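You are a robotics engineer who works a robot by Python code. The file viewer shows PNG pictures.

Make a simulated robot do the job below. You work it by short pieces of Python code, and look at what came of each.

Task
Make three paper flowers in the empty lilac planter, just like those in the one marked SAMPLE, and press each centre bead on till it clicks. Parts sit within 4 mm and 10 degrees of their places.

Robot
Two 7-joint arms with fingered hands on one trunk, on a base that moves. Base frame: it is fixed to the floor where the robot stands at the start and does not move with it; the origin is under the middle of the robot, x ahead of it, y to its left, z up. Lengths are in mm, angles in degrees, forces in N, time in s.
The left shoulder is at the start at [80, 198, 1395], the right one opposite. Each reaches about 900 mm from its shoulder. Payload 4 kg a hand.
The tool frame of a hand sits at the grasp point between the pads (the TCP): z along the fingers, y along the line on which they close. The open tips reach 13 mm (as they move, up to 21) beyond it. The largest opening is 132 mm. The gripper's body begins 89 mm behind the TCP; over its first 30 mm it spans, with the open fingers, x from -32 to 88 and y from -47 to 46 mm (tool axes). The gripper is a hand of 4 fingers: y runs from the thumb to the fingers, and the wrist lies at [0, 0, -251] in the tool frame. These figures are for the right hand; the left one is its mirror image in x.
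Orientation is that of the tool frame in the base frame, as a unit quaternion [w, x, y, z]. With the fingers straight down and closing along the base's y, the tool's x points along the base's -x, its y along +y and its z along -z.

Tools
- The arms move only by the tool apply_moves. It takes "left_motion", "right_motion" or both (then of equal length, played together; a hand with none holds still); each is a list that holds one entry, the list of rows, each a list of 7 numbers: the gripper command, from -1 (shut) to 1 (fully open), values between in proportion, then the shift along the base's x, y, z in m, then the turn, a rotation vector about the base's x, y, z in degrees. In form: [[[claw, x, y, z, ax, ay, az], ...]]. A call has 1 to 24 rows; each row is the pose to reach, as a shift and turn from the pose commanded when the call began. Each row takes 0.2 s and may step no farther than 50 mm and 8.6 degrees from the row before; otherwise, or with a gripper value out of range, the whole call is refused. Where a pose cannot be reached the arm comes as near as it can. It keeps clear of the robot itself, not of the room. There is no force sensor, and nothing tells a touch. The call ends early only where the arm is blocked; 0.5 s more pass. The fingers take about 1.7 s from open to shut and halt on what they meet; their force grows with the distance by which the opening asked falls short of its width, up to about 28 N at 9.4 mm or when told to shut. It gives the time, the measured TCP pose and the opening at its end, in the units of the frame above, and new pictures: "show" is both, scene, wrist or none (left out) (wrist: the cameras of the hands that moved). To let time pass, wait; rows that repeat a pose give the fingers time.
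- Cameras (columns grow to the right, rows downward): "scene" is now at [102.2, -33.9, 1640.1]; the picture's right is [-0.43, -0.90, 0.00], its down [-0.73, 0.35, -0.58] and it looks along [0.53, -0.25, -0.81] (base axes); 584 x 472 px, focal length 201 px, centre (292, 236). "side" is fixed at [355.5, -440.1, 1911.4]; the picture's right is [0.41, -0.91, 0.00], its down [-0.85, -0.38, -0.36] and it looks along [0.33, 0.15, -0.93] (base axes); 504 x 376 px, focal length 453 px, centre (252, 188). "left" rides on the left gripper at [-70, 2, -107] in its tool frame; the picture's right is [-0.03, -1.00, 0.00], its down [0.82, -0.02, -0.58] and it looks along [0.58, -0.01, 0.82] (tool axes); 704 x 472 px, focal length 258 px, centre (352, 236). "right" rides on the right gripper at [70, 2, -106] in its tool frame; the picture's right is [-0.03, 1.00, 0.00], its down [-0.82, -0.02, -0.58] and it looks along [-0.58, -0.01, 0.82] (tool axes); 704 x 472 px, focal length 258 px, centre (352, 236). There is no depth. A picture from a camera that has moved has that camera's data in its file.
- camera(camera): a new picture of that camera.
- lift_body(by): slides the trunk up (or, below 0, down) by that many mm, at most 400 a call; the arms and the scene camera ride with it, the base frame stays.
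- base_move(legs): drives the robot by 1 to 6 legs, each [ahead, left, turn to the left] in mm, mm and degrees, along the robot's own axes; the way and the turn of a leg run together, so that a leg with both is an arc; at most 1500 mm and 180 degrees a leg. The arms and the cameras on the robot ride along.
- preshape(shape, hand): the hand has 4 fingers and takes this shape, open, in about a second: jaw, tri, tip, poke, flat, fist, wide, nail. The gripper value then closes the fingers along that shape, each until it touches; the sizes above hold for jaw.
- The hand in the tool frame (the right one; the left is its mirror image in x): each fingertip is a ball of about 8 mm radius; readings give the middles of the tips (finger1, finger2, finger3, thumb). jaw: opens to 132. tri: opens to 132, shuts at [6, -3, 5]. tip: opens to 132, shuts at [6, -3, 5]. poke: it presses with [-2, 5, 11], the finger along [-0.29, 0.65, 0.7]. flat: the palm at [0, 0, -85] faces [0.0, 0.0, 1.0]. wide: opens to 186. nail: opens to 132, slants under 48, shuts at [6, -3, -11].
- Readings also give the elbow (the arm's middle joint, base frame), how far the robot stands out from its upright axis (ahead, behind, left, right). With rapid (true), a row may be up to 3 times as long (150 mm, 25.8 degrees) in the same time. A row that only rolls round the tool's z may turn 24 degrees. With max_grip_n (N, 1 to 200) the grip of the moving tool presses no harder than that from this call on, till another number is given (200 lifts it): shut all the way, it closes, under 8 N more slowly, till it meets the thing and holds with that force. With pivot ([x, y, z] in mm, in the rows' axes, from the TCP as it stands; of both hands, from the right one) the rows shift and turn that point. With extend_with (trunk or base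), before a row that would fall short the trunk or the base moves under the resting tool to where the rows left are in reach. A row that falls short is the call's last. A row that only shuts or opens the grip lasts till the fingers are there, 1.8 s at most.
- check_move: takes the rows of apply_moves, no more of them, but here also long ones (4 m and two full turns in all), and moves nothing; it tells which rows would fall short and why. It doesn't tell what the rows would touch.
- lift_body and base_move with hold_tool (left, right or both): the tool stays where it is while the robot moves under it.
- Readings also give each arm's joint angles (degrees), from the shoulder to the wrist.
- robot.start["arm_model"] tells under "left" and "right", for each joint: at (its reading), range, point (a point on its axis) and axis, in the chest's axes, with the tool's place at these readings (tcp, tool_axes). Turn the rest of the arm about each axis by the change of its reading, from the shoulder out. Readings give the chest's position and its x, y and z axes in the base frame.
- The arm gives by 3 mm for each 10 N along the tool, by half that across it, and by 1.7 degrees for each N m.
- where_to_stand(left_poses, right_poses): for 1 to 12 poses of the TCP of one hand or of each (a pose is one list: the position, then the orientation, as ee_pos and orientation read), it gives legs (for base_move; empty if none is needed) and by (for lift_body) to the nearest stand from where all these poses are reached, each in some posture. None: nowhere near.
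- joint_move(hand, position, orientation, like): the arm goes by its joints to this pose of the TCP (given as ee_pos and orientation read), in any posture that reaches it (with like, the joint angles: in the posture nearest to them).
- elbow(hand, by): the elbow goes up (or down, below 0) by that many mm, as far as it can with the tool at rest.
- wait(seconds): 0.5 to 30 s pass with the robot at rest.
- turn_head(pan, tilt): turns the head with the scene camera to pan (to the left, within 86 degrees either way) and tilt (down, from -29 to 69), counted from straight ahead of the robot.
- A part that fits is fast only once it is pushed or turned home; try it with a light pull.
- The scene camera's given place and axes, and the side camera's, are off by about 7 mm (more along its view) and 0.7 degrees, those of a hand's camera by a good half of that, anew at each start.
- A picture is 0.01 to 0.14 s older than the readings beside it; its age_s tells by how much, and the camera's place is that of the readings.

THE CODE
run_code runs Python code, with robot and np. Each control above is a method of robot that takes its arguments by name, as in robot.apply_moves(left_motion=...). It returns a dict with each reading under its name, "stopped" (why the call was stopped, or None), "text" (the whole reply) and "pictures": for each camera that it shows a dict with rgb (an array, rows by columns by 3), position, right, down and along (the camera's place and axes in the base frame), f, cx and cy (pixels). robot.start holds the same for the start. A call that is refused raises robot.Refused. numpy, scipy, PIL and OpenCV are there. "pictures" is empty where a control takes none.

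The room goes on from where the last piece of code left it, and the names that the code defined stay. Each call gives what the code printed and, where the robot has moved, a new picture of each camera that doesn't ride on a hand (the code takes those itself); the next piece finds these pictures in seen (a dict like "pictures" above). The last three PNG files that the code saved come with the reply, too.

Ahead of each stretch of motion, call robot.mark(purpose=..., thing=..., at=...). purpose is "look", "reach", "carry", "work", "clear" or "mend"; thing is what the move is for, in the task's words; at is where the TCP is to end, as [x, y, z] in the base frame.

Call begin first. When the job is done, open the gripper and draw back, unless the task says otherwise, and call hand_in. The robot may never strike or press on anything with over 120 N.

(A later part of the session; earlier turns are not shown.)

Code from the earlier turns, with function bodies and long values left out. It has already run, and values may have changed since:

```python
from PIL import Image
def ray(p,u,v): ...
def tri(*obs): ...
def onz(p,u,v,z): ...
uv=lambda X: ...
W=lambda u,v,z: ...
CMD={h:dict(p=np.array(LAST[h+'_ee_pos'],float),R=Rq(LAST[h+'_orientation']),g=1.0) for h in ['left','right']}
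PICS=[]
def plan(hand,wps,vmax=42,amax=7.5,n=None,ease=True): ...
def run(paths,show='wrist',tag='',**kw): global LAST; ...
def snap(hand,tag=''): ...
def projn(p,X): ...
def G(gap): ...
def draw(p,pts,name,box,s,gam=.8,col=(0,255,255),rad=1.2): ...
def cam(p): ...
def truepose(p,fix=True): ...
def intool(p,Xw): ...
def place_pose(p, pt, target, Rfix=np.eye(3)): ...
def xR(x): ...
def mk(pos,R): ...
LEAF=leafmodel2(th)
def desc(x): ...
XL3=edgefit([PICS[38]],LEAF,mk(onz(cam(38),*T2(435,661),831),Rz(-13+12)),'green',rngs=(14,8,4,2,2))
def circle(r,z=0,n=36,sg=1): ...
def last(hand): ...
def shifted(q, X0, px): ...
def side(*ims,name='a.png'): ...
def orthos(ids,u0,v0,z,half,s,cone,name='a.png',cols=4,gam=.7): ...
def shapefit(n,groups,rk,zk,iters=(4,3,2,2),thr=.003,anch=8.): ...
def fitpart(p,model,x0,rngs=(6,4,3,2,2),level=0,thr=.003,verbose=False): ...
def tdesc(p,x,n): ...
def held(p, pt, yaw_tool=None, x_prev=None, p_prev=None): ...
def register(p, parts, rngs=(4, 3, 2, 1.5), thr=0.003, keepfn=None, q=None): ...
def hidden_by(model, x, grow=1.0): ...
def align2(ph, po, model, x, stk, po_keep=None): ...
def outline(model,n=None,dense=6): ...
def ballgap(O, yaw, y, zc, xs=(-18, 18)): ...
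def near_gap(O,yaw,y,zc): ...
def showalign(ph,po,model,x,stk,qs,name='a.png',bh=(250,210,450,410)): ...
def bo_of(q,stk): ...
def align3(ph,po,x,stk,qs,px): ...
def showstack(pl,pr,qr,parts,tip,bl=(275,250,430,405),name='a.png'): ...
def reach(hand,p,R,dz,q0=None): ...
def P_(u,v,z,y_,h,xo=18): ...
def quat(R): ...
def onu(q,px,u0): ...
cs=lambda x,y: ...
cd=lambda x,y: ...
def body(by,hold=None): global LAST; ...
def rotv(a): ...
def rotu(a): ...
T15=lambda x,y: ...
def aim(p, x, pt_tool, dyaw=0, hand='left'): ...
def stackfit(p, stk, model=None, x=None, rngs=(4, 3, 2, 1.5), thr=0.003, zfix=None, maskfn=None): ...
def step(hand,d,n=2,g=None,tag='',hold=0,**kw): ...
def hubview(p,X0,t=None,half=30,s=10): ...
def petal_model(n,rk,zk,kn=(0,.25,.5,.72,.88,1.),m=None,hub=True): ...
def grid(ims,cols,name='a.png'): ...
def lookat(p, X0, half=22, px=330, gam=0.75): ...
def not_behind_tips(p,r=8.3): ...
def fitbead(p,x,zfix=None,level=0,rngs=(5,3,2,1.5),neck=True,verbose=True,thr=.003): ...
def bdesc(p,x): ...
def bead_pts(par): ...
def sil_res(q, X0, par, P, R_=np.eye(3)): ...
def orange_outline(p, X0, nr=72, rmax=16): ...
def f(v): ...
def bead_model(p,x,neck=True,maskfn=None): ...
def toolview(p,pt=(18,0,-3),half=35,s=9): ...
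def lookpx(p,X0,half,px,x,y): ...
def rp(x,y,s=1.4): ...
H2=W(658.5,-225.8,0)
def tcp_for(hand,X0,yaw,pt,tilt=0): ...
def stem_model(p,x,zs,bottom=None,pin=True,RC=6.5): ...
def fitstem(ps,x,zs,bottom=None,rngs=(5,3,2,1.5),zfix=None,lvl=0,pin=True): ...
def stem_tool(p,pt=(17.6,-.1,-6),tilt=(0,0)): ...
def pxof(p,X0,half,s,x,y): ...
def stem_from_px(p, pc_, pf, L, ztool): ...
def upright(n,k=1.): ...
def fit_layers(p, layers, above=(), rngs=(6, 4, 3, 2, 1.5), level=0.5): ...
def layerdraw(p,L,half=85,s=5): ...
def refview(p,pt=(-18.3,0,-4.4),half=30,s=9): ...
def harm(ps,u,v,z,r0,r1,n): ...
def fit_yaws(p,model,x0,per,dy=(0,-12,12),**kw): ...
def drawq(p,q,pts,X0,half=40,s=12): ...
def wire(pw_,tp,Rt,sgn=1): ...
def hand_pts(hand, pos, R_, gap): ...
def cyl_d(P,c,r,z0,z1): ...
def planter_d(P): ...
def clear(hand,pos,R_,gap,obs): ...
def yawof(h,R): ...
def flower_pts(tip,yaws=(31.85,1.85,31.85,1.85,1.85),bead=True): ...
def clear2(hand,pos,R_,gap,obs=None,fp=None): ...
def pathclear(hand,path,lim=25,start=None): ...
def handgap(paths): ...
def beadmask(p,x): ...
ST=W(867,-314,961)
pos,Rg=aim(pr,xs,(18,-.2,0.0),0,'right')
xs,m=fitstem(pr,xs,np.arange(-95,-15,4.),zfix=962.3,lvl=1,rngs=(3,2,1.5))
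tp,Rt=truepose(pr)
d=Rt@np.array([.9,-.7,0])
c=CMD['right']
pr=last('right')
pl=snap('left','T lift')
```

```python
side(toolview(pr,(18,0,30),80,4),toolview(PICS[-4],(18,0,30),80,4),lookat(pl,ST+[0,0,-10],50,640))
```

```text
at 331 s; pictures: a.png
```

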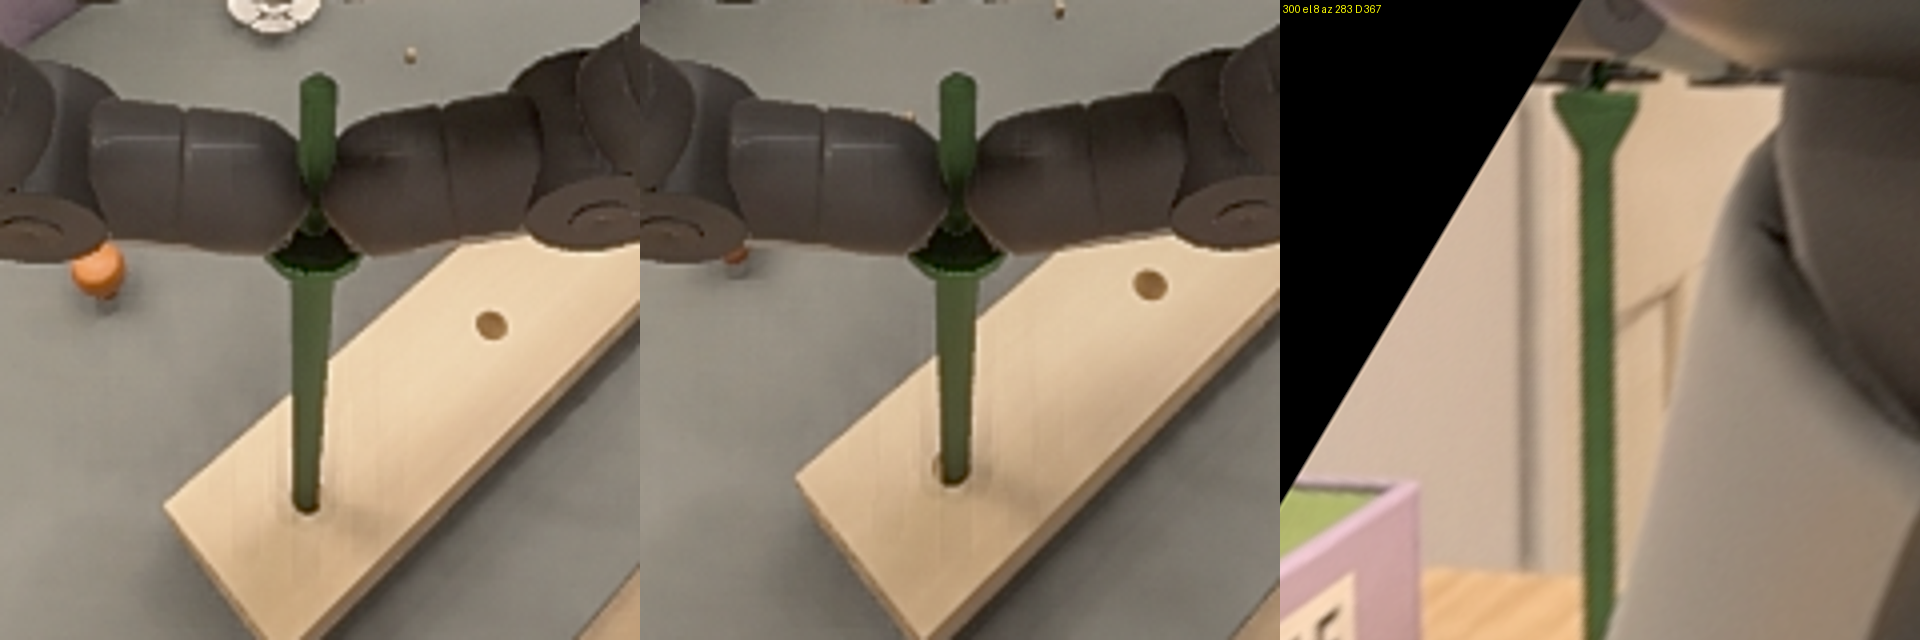

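```python
c=CMD['right'];tp,Rt=truepose(pr);col=tp+Rt@np.array([18,.3,-.5])
H2t=H2.copy();H2t[2]=876.7
pos,Rg=place_pose(pr,col,H2t+W(4,5,133.5+10))
path=plan('right',[(c['p']+[0,0,30],Rg),(c['p']+W(-40,17,52),Rg),(pos+W(60,-8,14),Rg),(pos+W(12,0,7),Rg),(pos,Rg)],vmax=32)
pathclear('right',path);handgap({'right':path});print([np.round(uv(a[0])).tolist() for a in path])
r=run({'right':path},tag='T beside')
pr=last('right');pl=snap('left','T beside');print(pr['tips'].tolist())
side(toolview(pr,(18,0,30),80,4),hubview(pr,H2t,None,20,16),lookat(pl,H2t+[0,0,10],30,640))
```

```text
right {}
hand gap [185, 186, 171, 154, 134, 117, 110, 115, 127, 131]
[[852.0, -299.0, 1001.0], [844.0, -296.0, 1022.0], [814.0, -283.0, 1033.0], [790.0, -269.0, 1033.0], [765.0, -251.0, 1033.0], [740.0, -233.0, 1032.0], [715.0, -219.0, 1031.0], [687.0, -212.0, 1029.0], [658.0, -208.0, 1023.0], [647.0, -208.0, 1016.0]]
right t 333.8 uvz [ 649.2 -210.6 1021. ] err [ 2.7 -2.2  4.5] rot [0.15, 0.05, -0.13] gap 0.1 q [-15.7, -25.5, 83.0, 55.8, 119.0, 149.2, -94.8] chest 1397.0
[[17.3, 9.9, -11.0], [-17.9, 7.3, -11.0], [-17.8, -7.4, -10.0], [19.0, -7.2, -11.2]]
at 334 s; pictures: scene, side, a.png
```

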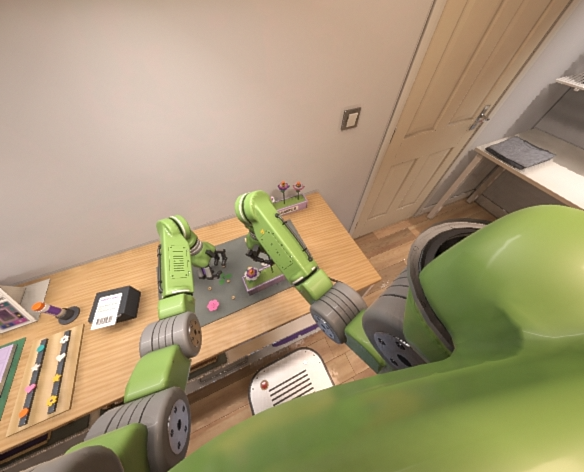

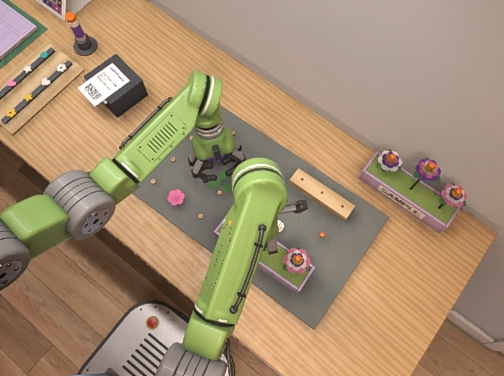

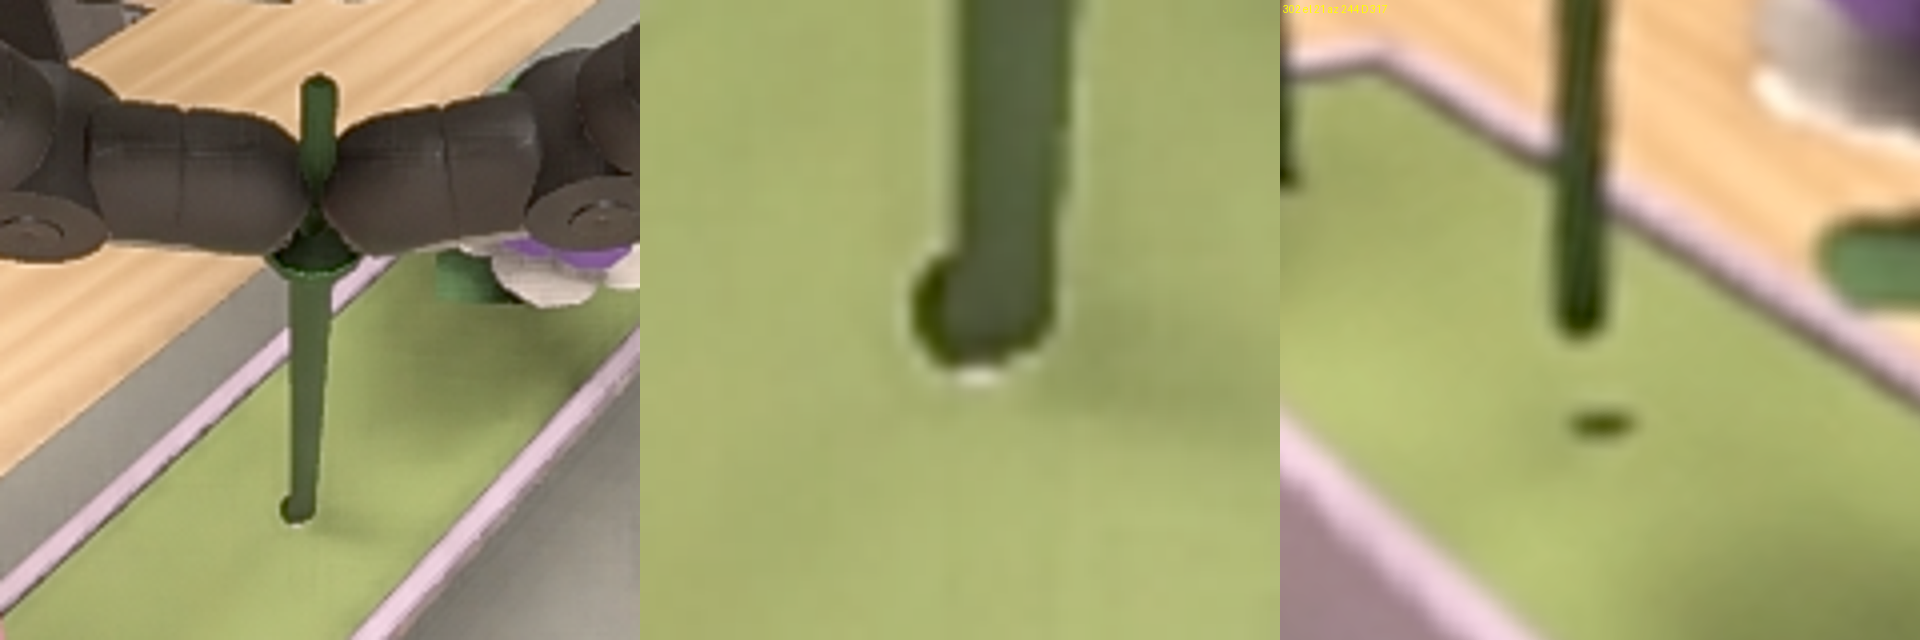

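```python
qr=shifted(cam(pr),H2t,pxof(pr,H2t,20,16,332,313));ql=shifted(cam(pl),H2t,lookpx(pl,H2t+[0,0,10],30,640,322,424))
F,e=tri((qr,*pxof(pr,H2t,20,16,363,310)),(ql,*lookpx(pl,H2t+[0,0,10],30,640,300,330)));print(uv(F-H2t),e)
tp,Rt=truepose(pr);sh=np.array(qr['position'])-np.array(cam(pr)['position']);col=tp+sh+Rt@np.array([18,.3,-.5]);print(uv(sh),uv(col-F),np.degrees(np.arctan(uv(col-F)[:2]/133.5)))
side(lookat(pl,H2t+[0,0,70],90,900))
```

```text
[2.6 0.1 9.9] [0.3, 0.3]
[ 0.4 -1.  -0.2] [  0.6   3.3 134.2] [0.3 1.4]
at 334 s; pictures: a.png
```

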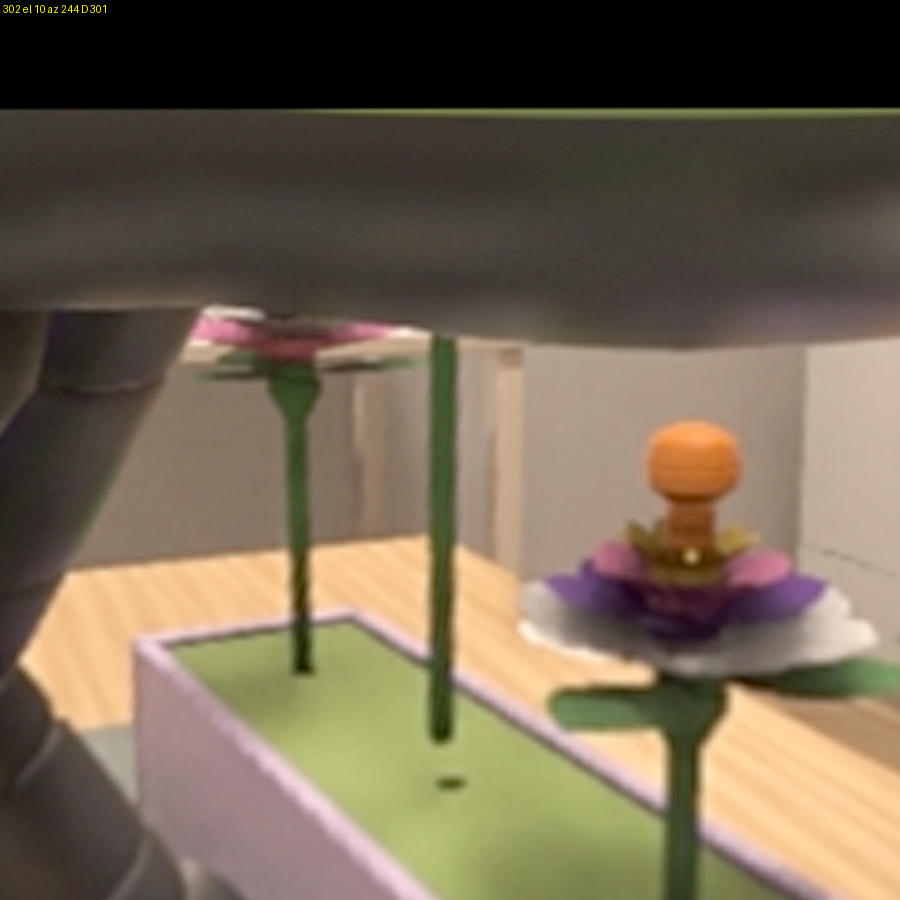

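```python
n=(col-F)/np.linalg.norm(col-F);Fc=F-sh
pos,Rg=place_pose(pr,Fc,Fc+W(-2.6,-.1,-6.5),upright(n))
r=run({'right':plan('right',[(pos,Rg)],n=2,ease=False)},tag='T over')
pr=last('right');pl=snap('left','T over');print(pr['tips'].tolist())
side(toolview(pr,(18,0,30),80,4),hubview(pr,H2t,None,20,16),lookat(pl,H2t+[0,0,5],20,640))
```

```text
right t 334.7 uvz [ 644.3 -213.  1014.7] err [ 1.  -1.3  4.5] rot [0.12, 0.11, -0.13] gap 0.1 q [-14.6, -26.9, 81.5, 58.7, 121.4, 147.9, -94.4] chest 1397.0
[[17.3, 9.9, -11.0], [-17.9, 7.3, -11.0], [-17.8, -7.4, -10.0], [19.0, -7.2, -11.2]]
at 335 s; pictures: scene, side, a.png
```

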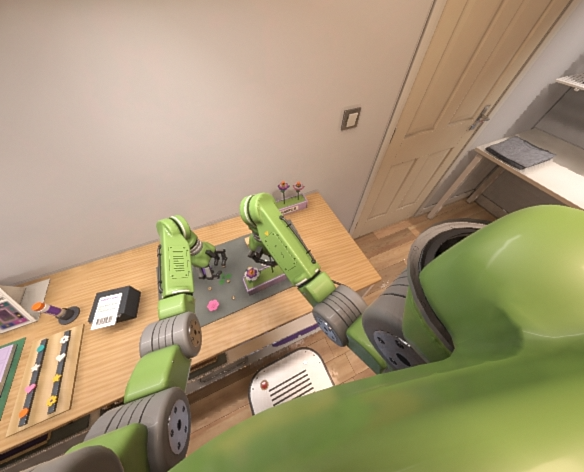

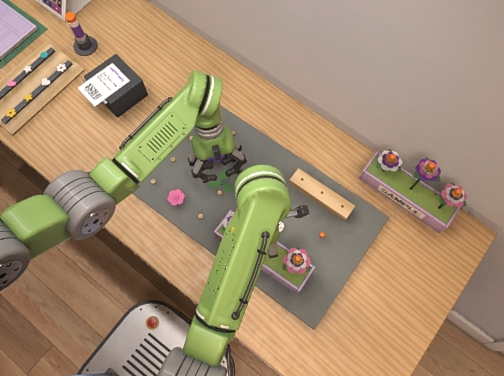

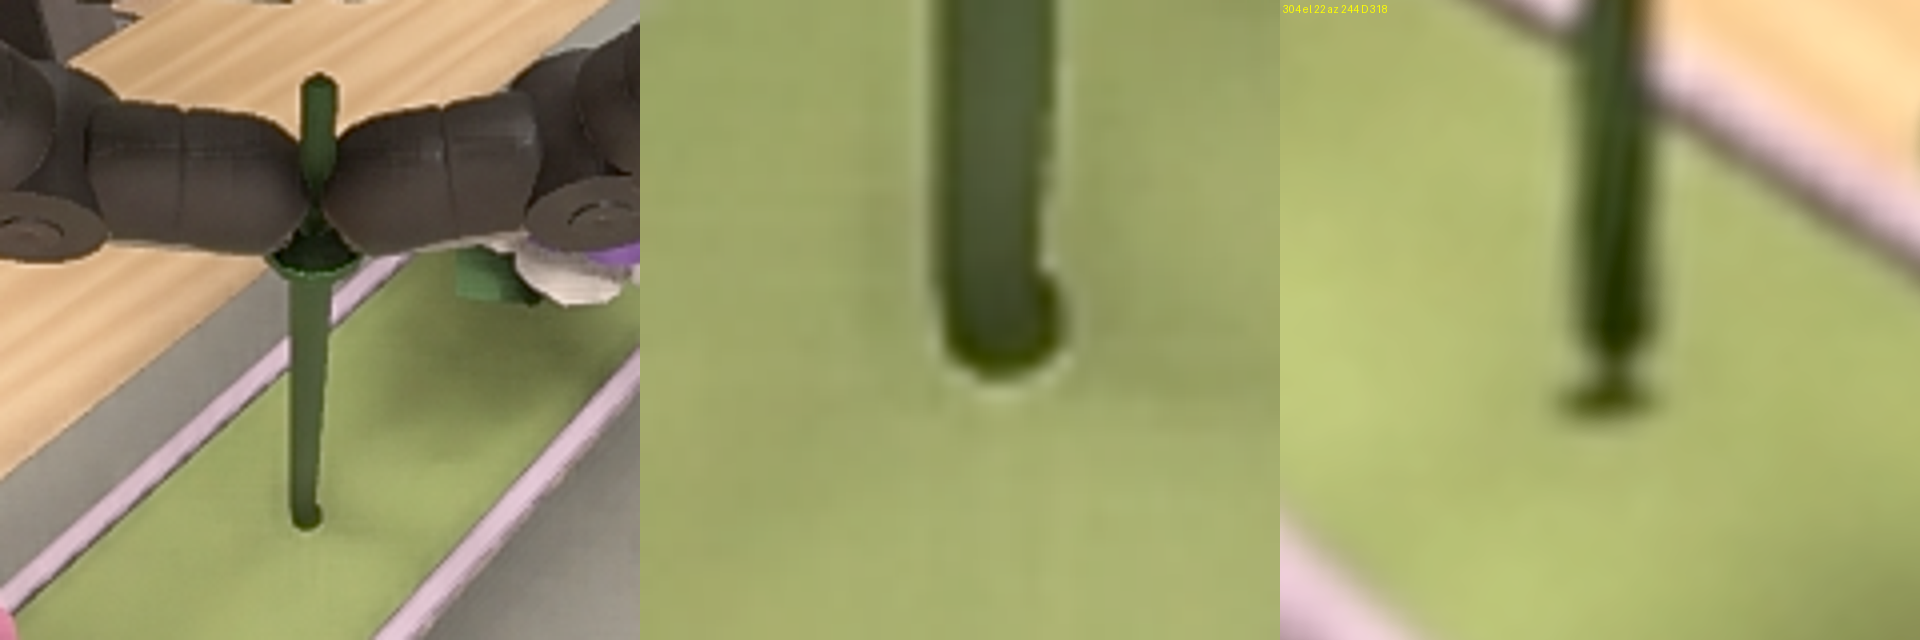

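```python
c=CMD['right']
r=run({'right':[(c['p']+W(.7,.55,-1),c['R'],-1),(c['p']+W(.7,.55,-4.5),c['R'],-1),(c['p']+W(.7,.55,-8),c['R'],-1)]},tag='T enter')
pr=last('right');pl=snap('left','T enter');print(pr['tips'].tolist())
side(toolview(pr,(18,0,30),80,4),hubview(pr,H2t,None,20,16),lookat(pl,H2t+[0,0,5],20,640))
```

```text
right t 336.1 uvz [ 646.1 -212.5 1004.5] err [ 2.  -1.4  2.3] rot [0.12, 0.11, -0.13] gap 0.1 q [-14.7, -25.9, 79.0, 59.4, 122.7, 146.2, -92.9] chest 1397.0
[[17.3, 9.9, -11.0], [-17.9, 7.3, -11.0], [-17.8, -7.4, -10.0], [19.0, -7.2, -11.2]]
at 337 s; pictures: scene, side, a.png
```

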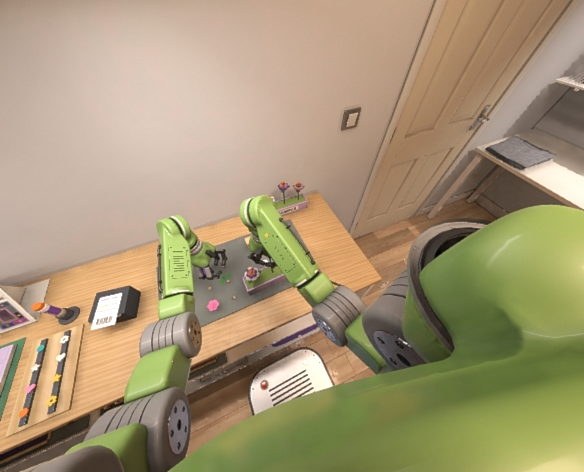

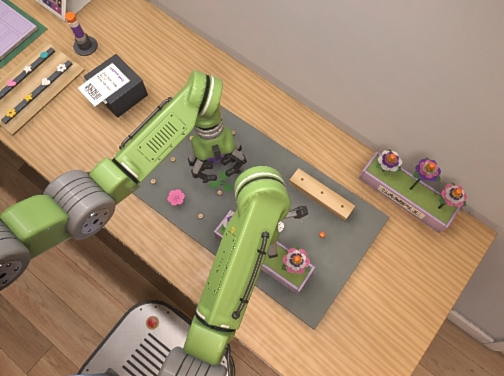

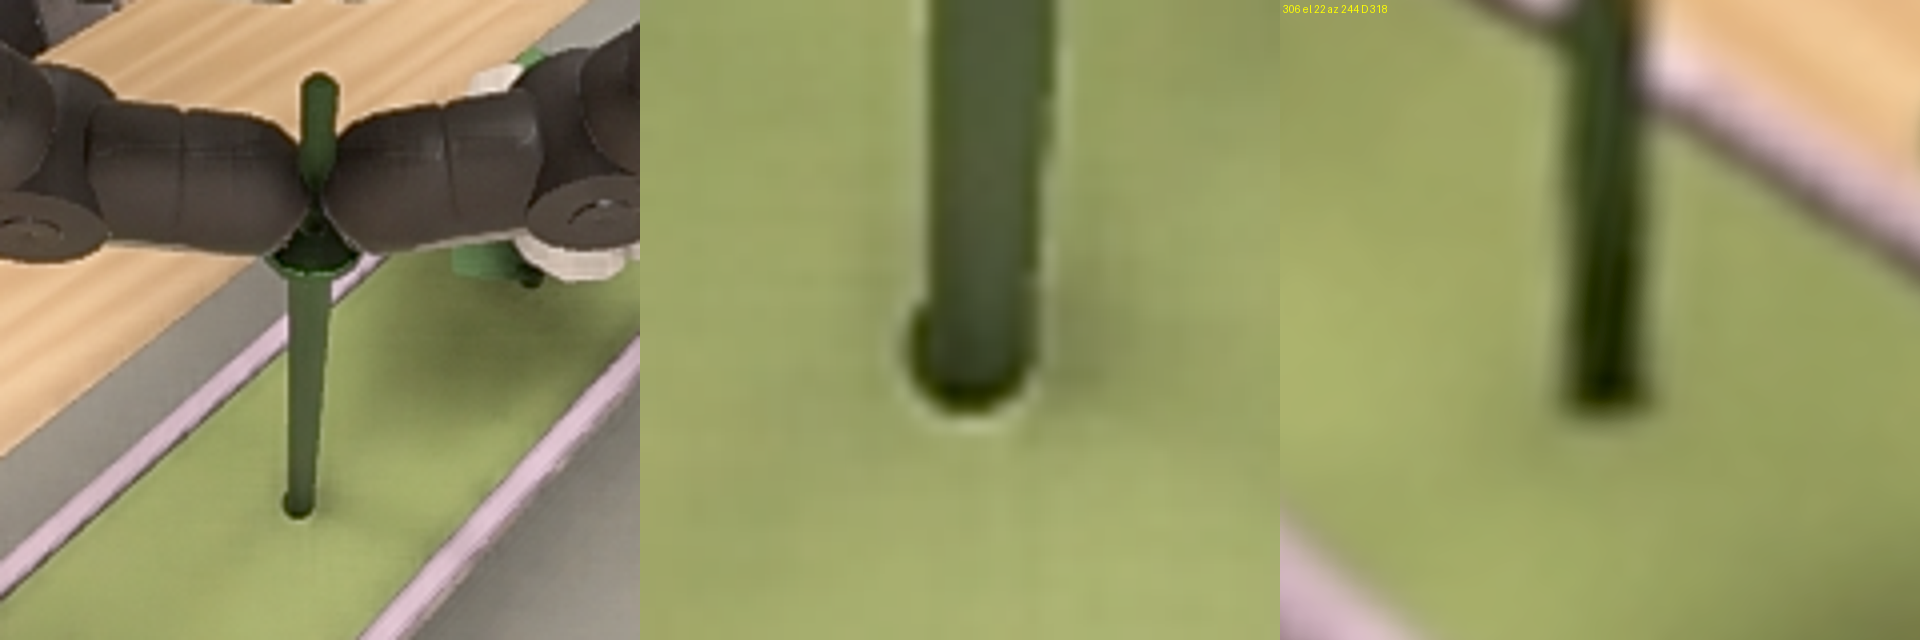

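```python
qr=shifted(cam(pr),H2t,pxof(pr,H2t,20,16,330,352));sh=np.array(qr['position'])-np.array(cam(pr)['position']);tp,Rt=truepose(pr);col=tp+sh+Rt@np.array([18,.3,-.5]);print('collar over hole',uv(col-H2t))
off=col-H2t;off[2]=0;c=CMD['right'];d=-.8*off
robot.mark(purpose='work',thing='tall stem',at=(c['p']+d+[0,0,-30]).tolist())
r=run({'right':[(c['p']+d*k_+[0,0,-z],c['R'],-1) for z,k_ in((7,.4),(15,.8),(22,1),(26,1),(28.5,1),(30,1))]},tag='T home')
pr=last('right');pl=snap('left','T home');print(pr['tips'].tolist())
side(toolview(pr,(18,0,30),80,4),hubview(pr,H2t,None,20,16),lookat(pl,H2t+[0,0,50],70,640))
```

```text
collar over hole [  0.7   1.3 129.6]
right t 338.5 uvz [ 646.7 -212.8  977.9] err [ 3.3 -0.6  5.7] rot [-0.13, -0.15, -0.08] gap 0.9 q [-14.8, -24.7, 72.8, 62.2, 126.6, 141.0, -89.0] chest 1397.2
[[19.0, 7.6, -11.9], [-17.9, 7.3, -11.0], [-17.8, -7.4, -10.0], [18.6, -7.8, -12.7]]
at 339 s; pictures: scene, side, a.png
```

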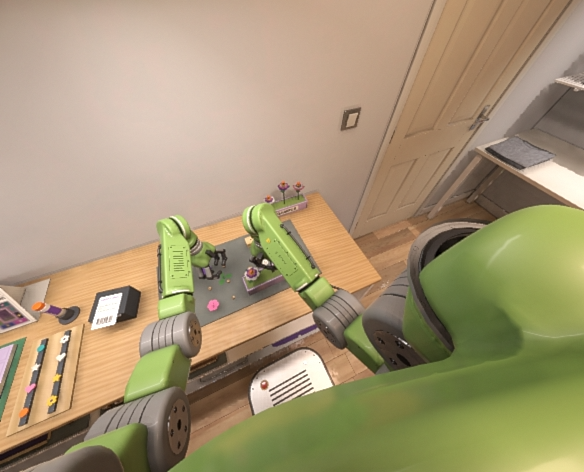

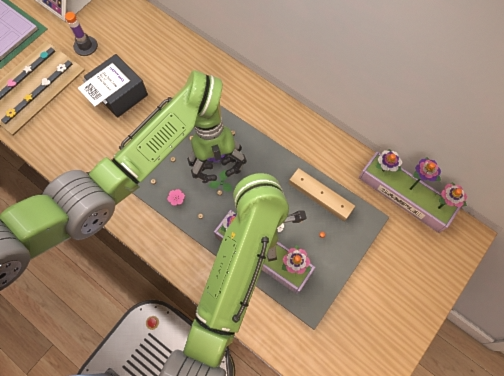

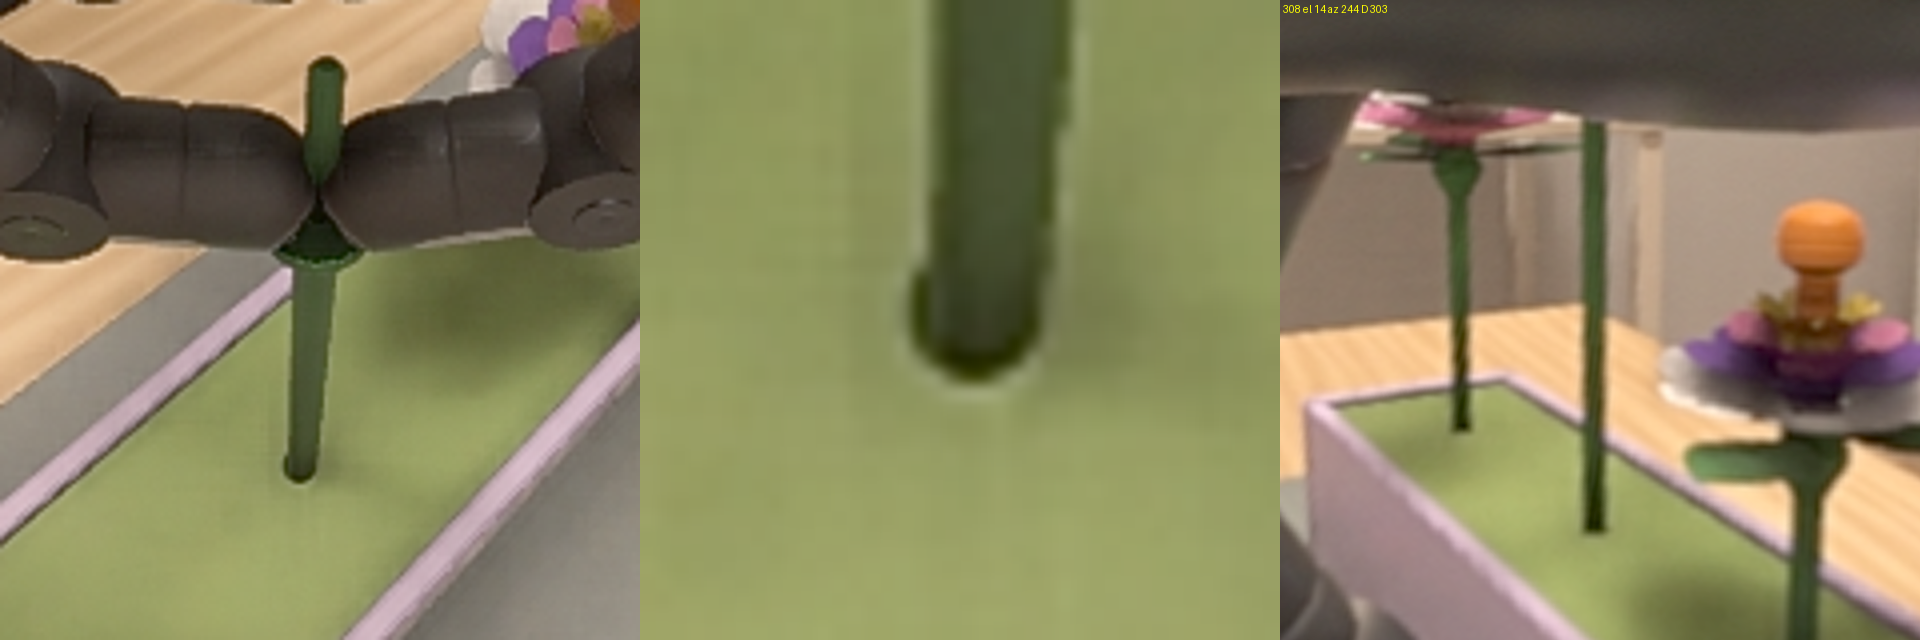

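```python
qr=shifted(cam(pr),H2t,pxof(pr,H2t,20,16,335,318));sh=np.array(qr['position'])-np.array(cam(pr)['position']);tp,Rt=truepose(pr)
o,d=ray(cam(pr),*pxof(pr,tp+Rt@np.array([18,0,30.]),80,4,319,222));c_=o+d*((-2.5-(o-tp)@Rt[:,2])/(d@Rt[:,2]));print(np.round(intool(pr,c_),1),'collar over hole',uv(c_+sh-H2t))
xs,m=fitstem([pr],mk(c_,np.eye(3)),np.arange(-95,-15,4.),zfix=c_[2],lvl=.3,rngs=(3,2,1.5),pin=False)
# lean across the left camera's view
im=np.asarray(lookat(pl,H2t+[0,0,40],45,900)).astype(float);g=im[...,0]
for y in(60,150,300,500,700,780):
    row=g[y-5:y+5,380:520].mean(0);w=np.clip(np.median(row)-row-15,0,None);print(y,round(float((w*np.arange(380,520)).sum()/w.sum()),1))
side(Image.fromarray(im.astype(np.uint8)))
```

```text
[18.8  0.5 -2.5] collar over hole [  1.3   0.  106.5]
stem hub [ 659.9 -225.4  983.2] lean u,v [-0.0, 0.1] yaw 13.0 | tool [18.78, 0.66, -2.51] tilt [-0.6, -1.4] med 0.43
60 437.4
150 436.8
300 436.2
500 436.8
700 436.4
780 438.1
at 339 s; pictures: a.png
```

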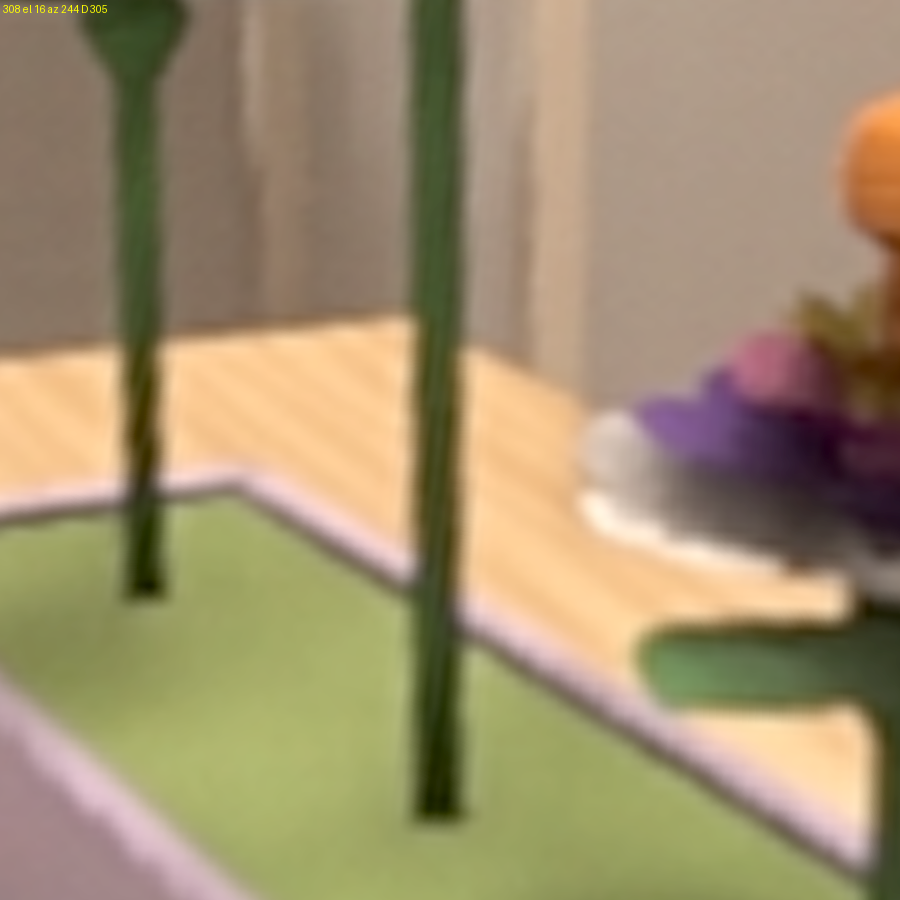

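```python
c=CMD['right'];p_=c['p'].copy()
r=run({'right':[(p_+[0,0,-1.5],c['R'],-1),(p_+[0,0,-1.5],c['R'],-1),(p_+[0,0,2.5],c['R'],-1)]},show=None)
robot.mark(purpose='clear',thing='tall stem',at=(p_+[0,0,42]).tolist())
r=run({'right':[(p_+[0,0,3],c['R'],G(10)),(p_+[0,0,4],c['R'],G(24)),(p_+[0,0,14],c['R'],G(24)),(p_+[0,0,30],c['R'],G(24)),(p_+[0,0,42],c['R'],G(24))]},tag='T released',max_grip_n=200)
pr=last('right');pl=snap('left','T released')
xs,m=fitstem([pr],mk(W(659,-225.8,981),np.eye(3)),np.arange(-95,-15,4.),zfix=981,lvl=.5,rngs=(4,3,2,1.5))
side(hubview(pr,W(659,-225.8,960),None,55,7),lookat(pl,H2t+[0,0,40],45,770))
```

```text
right t 340.2 uvz [ 645.6 -213.   979.8] err [ 2.1 -0.9  5.1] rot [-0.18, 0.01, -0.13] gap 0.6 q [-14.8, -24.8, 73.2, 62.0, 126.3, 141.4, -89.2] chest 1396.7
right t 342.4 uvz [ 644.5 -212.7 1016.9] err [ 1.  -0.5  2.7] rot [0.07, 0.0, 0.02] gap 24.2 q [-14.9, -26.9, 82.0, 58.6, 120.8, 148.6, -94.7] chest 1396.8
stem hub [ 660.9 -229.6  981. ] lean u,v [-0.2, -0.2] yaw 13.0 | tool [24.86, 3.67, 36.67] tilt [-0.7, -1.0] med 0.52
at 343 s; pictures: scene, side, a.png
```

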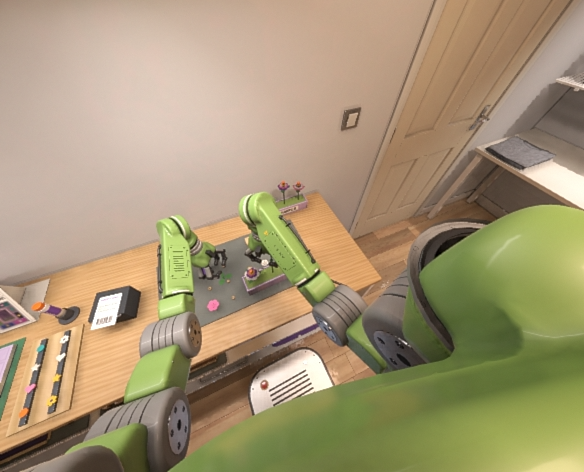

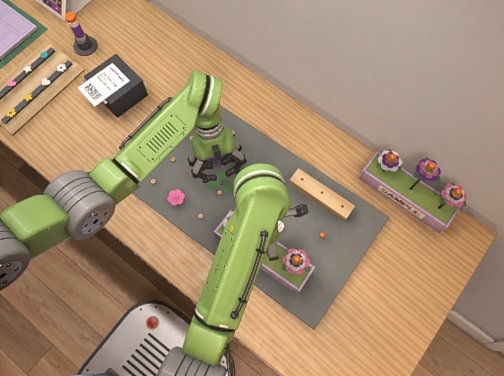

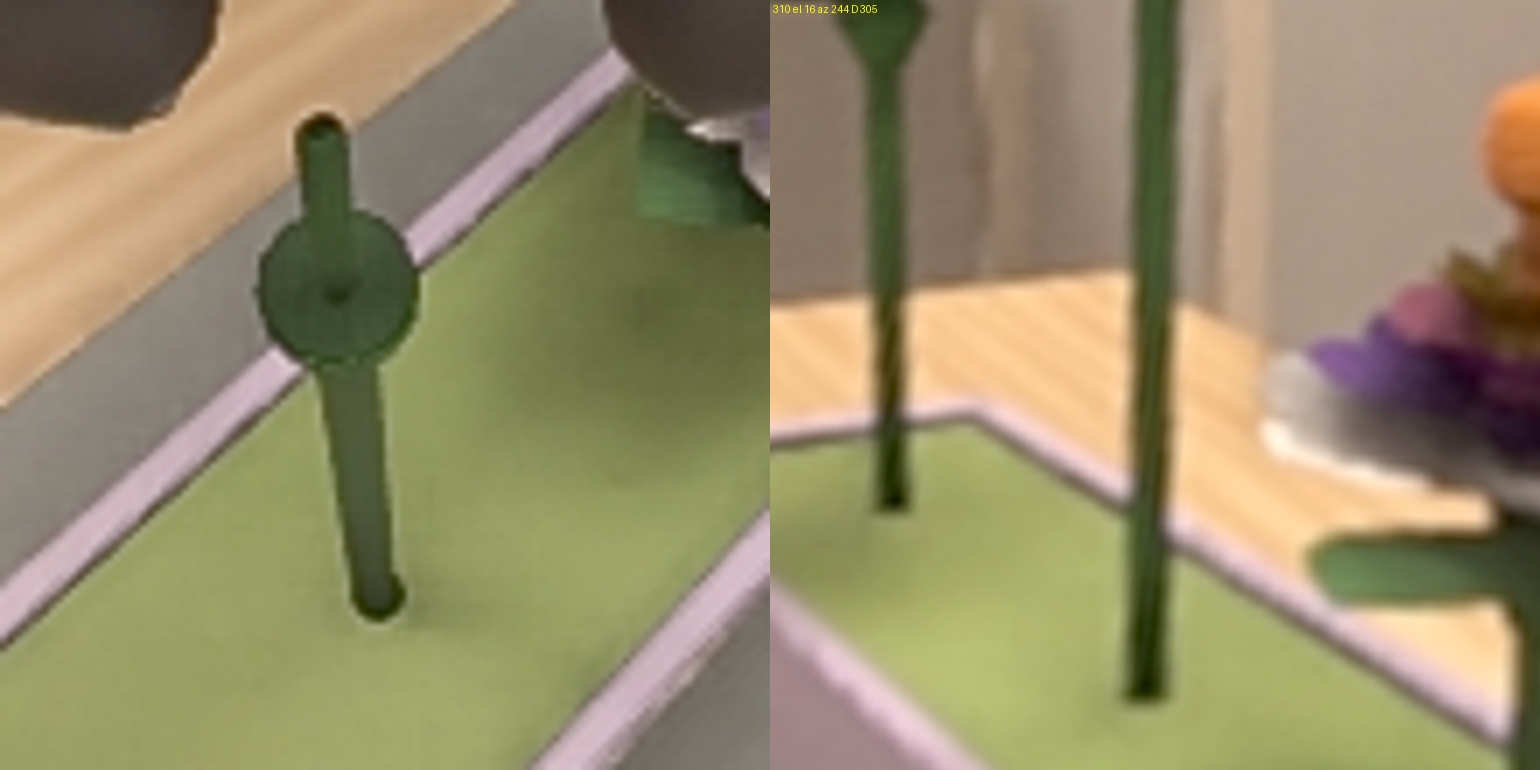

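```python
X0=W(659,-225.8,960);qr=shifted(cam(pr),H2t,pxof(pr,X0,55,7,378,597))
c_=onz(qr,*pxof(pr,X0,55,7,338,288),981.5);t_=onz(qr,*pxof(pr,X0,55,7,322,138),1008.5);print(uv(c_),uv(t_),np.degrees(np.arctan(uv(c_-H2t)[:2]/105)))
T2=t_.copy()
xl=fitpart(pl,LEAF,XL3,level=1);print(desc(xl))
q=cam(pl);print('peg',uv(onz(q,704-(921-332)/1.6,472-507/1.6,834.5)))
PG=onz(q,704-(921-332)/1.6,472-507/1.6,834.5)
M=np.vstack([LEAF[0]@xR(xl).T+xl[:3],circle(5,0,24)[0]+PG]);c=np.array([704,472])-projn(q,xl[:3])
side(draw(pl,projn(q,M),None,(int(c[0])-70,int(c[1])-70,int(c[0])+70,int(c[1])+70),7,.7))
for p in PICS:
    if p['tag'][:2] in('l1','l2'): print(p['i'],p['hand'],p['tag'],uv(p['tp']),round(yawof(p['hand'],p['tR']),1),p['tips'].tolist())
```

```text
[ 654.6 -228.7  981.5] [ 653.4 -229.  1008.5] [-2.1 -1.6]
hub [744.5 -30.5 831.8] lean u,v [0.2, 0.7] yaw 24.1
peg [718.9 -44.7 834.5]
61 left l1 hover [796.2 124.2 844.4] 179.6 [[-17.8, 22.1, -9.6], [17.6, 21.5, -11.0], [18.0, -22.2, -10.3], [-18.6, -22.3, -11.5]]
63 left l1 down [795.3 124.6 832.4] 179.6 [[-18.3, 21.2, -11.8], [17.2, 21.0, -11.2], [17.4, -21.2, -10.3], [-18.7, -21.5, -11.2]]
64 left l1 close [796.5 124.5 833.5] 179.6 [[-18.0, 16.1, -10.4], [18.2, 17.4, -11.3], [18.2, -16.9, -11.2], [-19.1, -17.1, -10.6]]
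65 left l1 lift [796.7 123.8 838.8] 179.6 [[-19.0, 16.3, -10.8], [17.8, 16.1, -11.0], [18.7, -15.4, -11.4], [-19.2, -15.5, -10.6]]
67 right l1 over [ 678.  -306.7  949.3] 95.3 [[18.0, 14.1, -10.1], [-17.5, 12.5, -10.4], [-18.7, -11.4, -12.1], [17.4, -15.1, -10.5]]
68 left l1 over [ 656.1 -136.8  956.4] 179.6 [[-19.0, 16.3, -10.8], [17.8, 16.1, -11.0], [18.7, -15.4, -11.4], [-19.2, -15.5, -10.6]]
69 left l1b hover [733.8  35.4 852.9] 190.7 [[-17.9, 22.1, -11.6], [18.7, 22.2, -11.7], [17.9, -21.9, -11.1], [-19.3, -21.6, -10.4]]
71 left l1b hover2 [701.3  39.8 852. ] 160.5 [[-17.9, 22.1, -11.6], [18.7, 22.2, -11.7], [17.9, -21.9, -11.1], [-19.3, -21.6, -10.4]]
72 left l1b down [697.9  40.6 844.9] 160.5 [[-18.1, 19.8, -10.7], [17.5, 20.2, -10.9], [17.9, -20.0, -11.5], [-19.2, -19.8, -11.2]]
73 left l1b close [697.8  40.1 845.1] 160.5 [[-18.2, 13.9, -11.3], [18.1, 13.0, -11.5], [18.0, -12.4, -10.1], [-18.5, -15.2, -10.5]]
75 left l1b later [697.8  40.1 845.1] 160.5 [[-18.2, 13.9, -11.3], [18.1, 13.0, -11.5], [18.0, -12.4, -10.1], [-18.5, -15.2, -10.5]]
77 left l1c hover [701.4  35.9 850. ] 161.0 [[-17.7, 22.1, -9.7], [18.2, 22.3, -10.7], [18.0, -21.4, -10.7], [-19.7, -23.2, -9.9]]
78 left l1d hover [722.3   9.5 841.8] 220.0 [[-17.8, 14.7, -10.7], [18.5, 14.6, -10.5], [18.5, -15.3, -11.4], [-18.6, -16.2, -11.0]]
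79 left l1d down [720.4  12.8 835.1] 219.9 [[-18.1, 11.8, -12.0], [18.1, 12.4, -11.1], [18.1, -12.0, -11.8], [-19.2, -12.4, -10.8]]
80 left l1d close [720.3  12.2 834.8] 219.8 [[-18.7, 10.9, -10.5], [17.9, 7.2, -10.4], [17.8, -6.9, -11.1], [-18.9, -11.0, -10.4]]
81 left l1d lift [721.4  10.5 844.2] 219.8 [[-18.0, 9.4, -9.9], [18.0, 5.8, -11.3], [17.8, -6.9, -11.1], [-18.9, -11.0, -10.4]]
82 left l1 beside [ 630.2 -143.2  955.5] 209.8 [[-18.0, 9.4, -9.9], [18.0, 5.8, -11.3], [17.8, -6.9, -11.1], [-18.9, -11.0, -10.4]]
83 right l1 beside [ 678.1 -305.6  950.4] 95.2 [[18.0, 14.1, -10.1], [-17.5, 12.5, -10.4], [-18.7, -11.4, -12.1], [17.4, -15.1, -10.5]]
84 left l1 enter [ 638.9 -152.1  951.4] 202.8 [[-18.0, 9.4, -9.9], [18.0, 5.8, -11.3], [17.8, -6.9, -11.1], [-18.9, -11.0, -10.4]]
85 right l1 enter [ 678.3 -305.8  950.2] 95.2 [[18.0, 14.1, -10.1], [-17.5, 12.5, -10.4], [-18.7, -11.4, -12.1], [17.4, -15.1, -10.5]]
86 left l1 on [ 637.9 -152.7  942.3] 202.8 [[-18.0, 9.4, -9.9], [18.0, 5.8, -11.3], [17.8, -6.9, -11.1], [-18.9, -11.0, -10.4]]
87 right l1 on [ 678.3 -305.9  950.2] 95.2 [[18.0, 14.1, -10.1], [-17.5, 12.5, -10.4], [-18.7, -11.4, -12.1], [17.4, -15.1, -10.5]]
88 left l1 low [ 637.6 -152.5  924.8] 202.8 [[-18.0, 9.4, -9.9], [18.0, 5.8, -11.3], [17.8, -6.9, -11.1], [-18.9, -11.0, -10.4]]
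89 left l1 released [ 638.8 -152.1  956.2] 202.8 [[-17.8, 25.6, -11.1], [17.9, 25.6, -10.6], [18.1, -25.7, -11.2], [-19.1, -26.1, -10.8]]
90 right l1 released [ 678.1 -305.8  950.3] 95.2 [[18.0, 14.1, -10.1], [-17.5, 12.5, -10.4], [-18.7, -11.4, -12.1], [17.4, -15.1, -10.5]]
198 left l2 hover [714.3  10.1 854.5] 192.4 [[-17.1, 14.8, -11.5], [17.8, 14.9, -10.8], [18.1, -14.9, -11.0], [-18.0, -13.7, -10.7]]
200 left l2 down [708.4  11.  836.7] 192.2 [[-18.3, 14.3, -11.4], [17.8, 14.9, -10.8], [18.1, -14.9, -11.0], [-18.0, -13.7, -10.7]]
201 left l2 down2 [708.   12.3 836.2] 192.3 [[-17.9, 14.2, -11.5], [17.8, 14.9, -10.8], [18.1, -14.9, -11.0], [-18.0, -13.7, -10.7]]
202 left l2 close [709.2   9.9 835.8] 191.7 [[-17.9, 10.8, -10.8], [18.3, 6.4, -11.9], [19.2, -7.1, -11.7], [-18.3, -10.1, -10.6]]
203 left l2 lift [709.6  12.3 842. ] 191.7 [[-17.6, 10.8, -9.8], [18.3, 6.4, -11.9], [19.2, -7.1, -11.7], [-18.3, -10.1, -10.6]]
204 left l2 beside [ 657.3 -310.4  983.5] 211.1 [[-17.6, 10.8, -9.8], [18.3, 6.4, -11.9], [19.2, -7.1, -11.7], [-18.3, -10.1, -10.6]]
206 left l2 over [ 646.9 -313.5  983.5] 205.5 [[-17.6, 10.8, -9.8], [18.3, 6.4, -11.9], [19.2, -7.1, -11.7], [-18.3, -10.1, -10.6]]
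208 left l2 enter [ 644.7 -313.5  974.1] 205.5 [[-17.6, 10.8, -9.8], [18.3, 6.4, -11.9], [19.2, -7.1, -11.7], [-18.3, -10.1, -10.6]]
210 left l2 low [ 647.1 -313.6  955.5] 205.6 [[-17.6, 10.8, -9.8], [18.3, 6.4, -11.9], [19.2, -7.1, -11.7], [-18.3, -10.1, -10.6]]
211 left l2 released [ 645.3 -312.2  989.9] 205.5 [[-17.1, 20.7, -10.4], [18.4, 19.5, -10.2], [18.2, -20.2, -10.2], [-17.8, -19.3, -11.1]]
at 343 s; pictures: a.png
```

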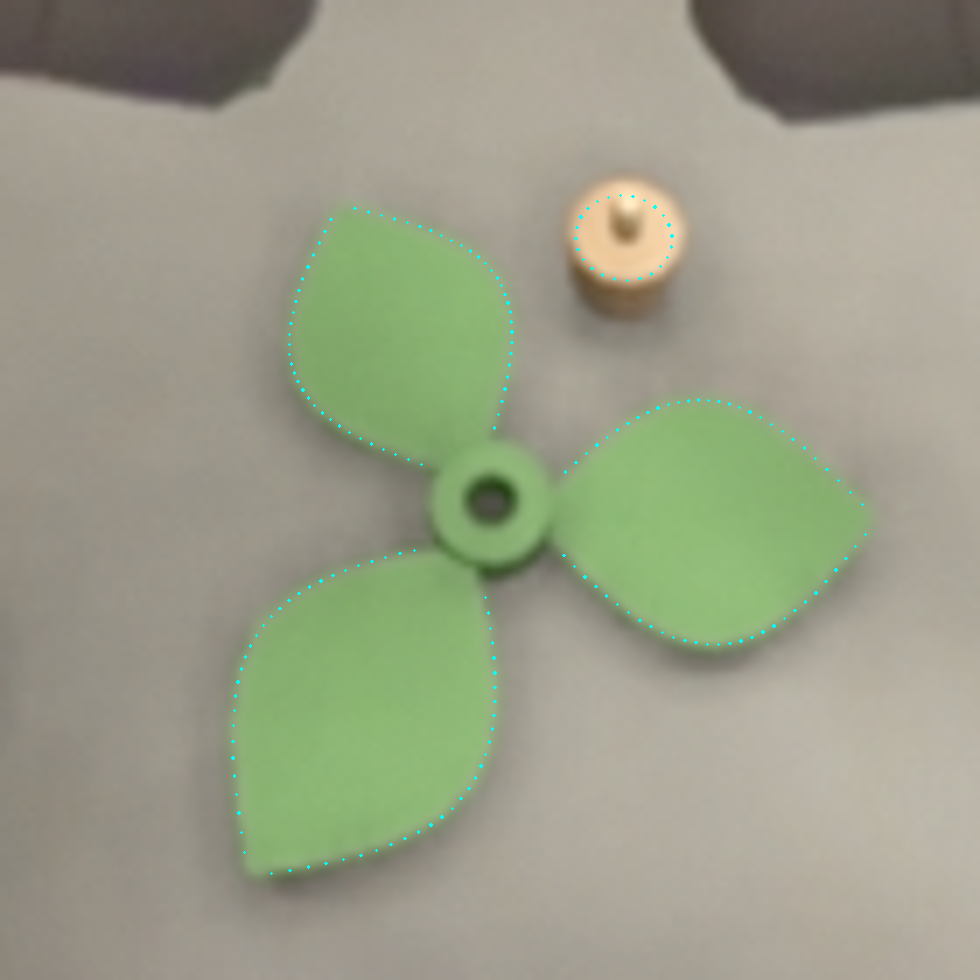

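```python
M=LEAF[0];r_=np.hypot(M[:,0],M[:,1]);o=np.argsort(r_);print(np.round(np.c_[r_,M[:,2]][o][::12],1).tolist())
ims=[lookat(PICS[i],W(656.2,-145.5,930),45,600,.6) for i in(87,90)]+[lookat(PICS[209],W(661,-306,975),45,600,.6)]
ims+=[toolview(PICS[i],(-5,0,0),100,3) for i in(202,203,204)]
grid(ims,3);print(PICS[209]['hand'],PICS[209]['tag'])
```

```text
[[8.0, -2.7], [10.7, -2.6], [13.3, -2.5], [15.8, -2.4], [18.1, -2.3], [20.2, -2.2], [22.1, -2.1], [23.9, -2.0], [25.5, -1.9], [27.0, -1.8], [28.5, -1.7], [30.0, -1.6], [31.5, -1.5], [33.2, -1.4], [35.0, -1.3]]
right
at 343 s; pictures: a.png
```

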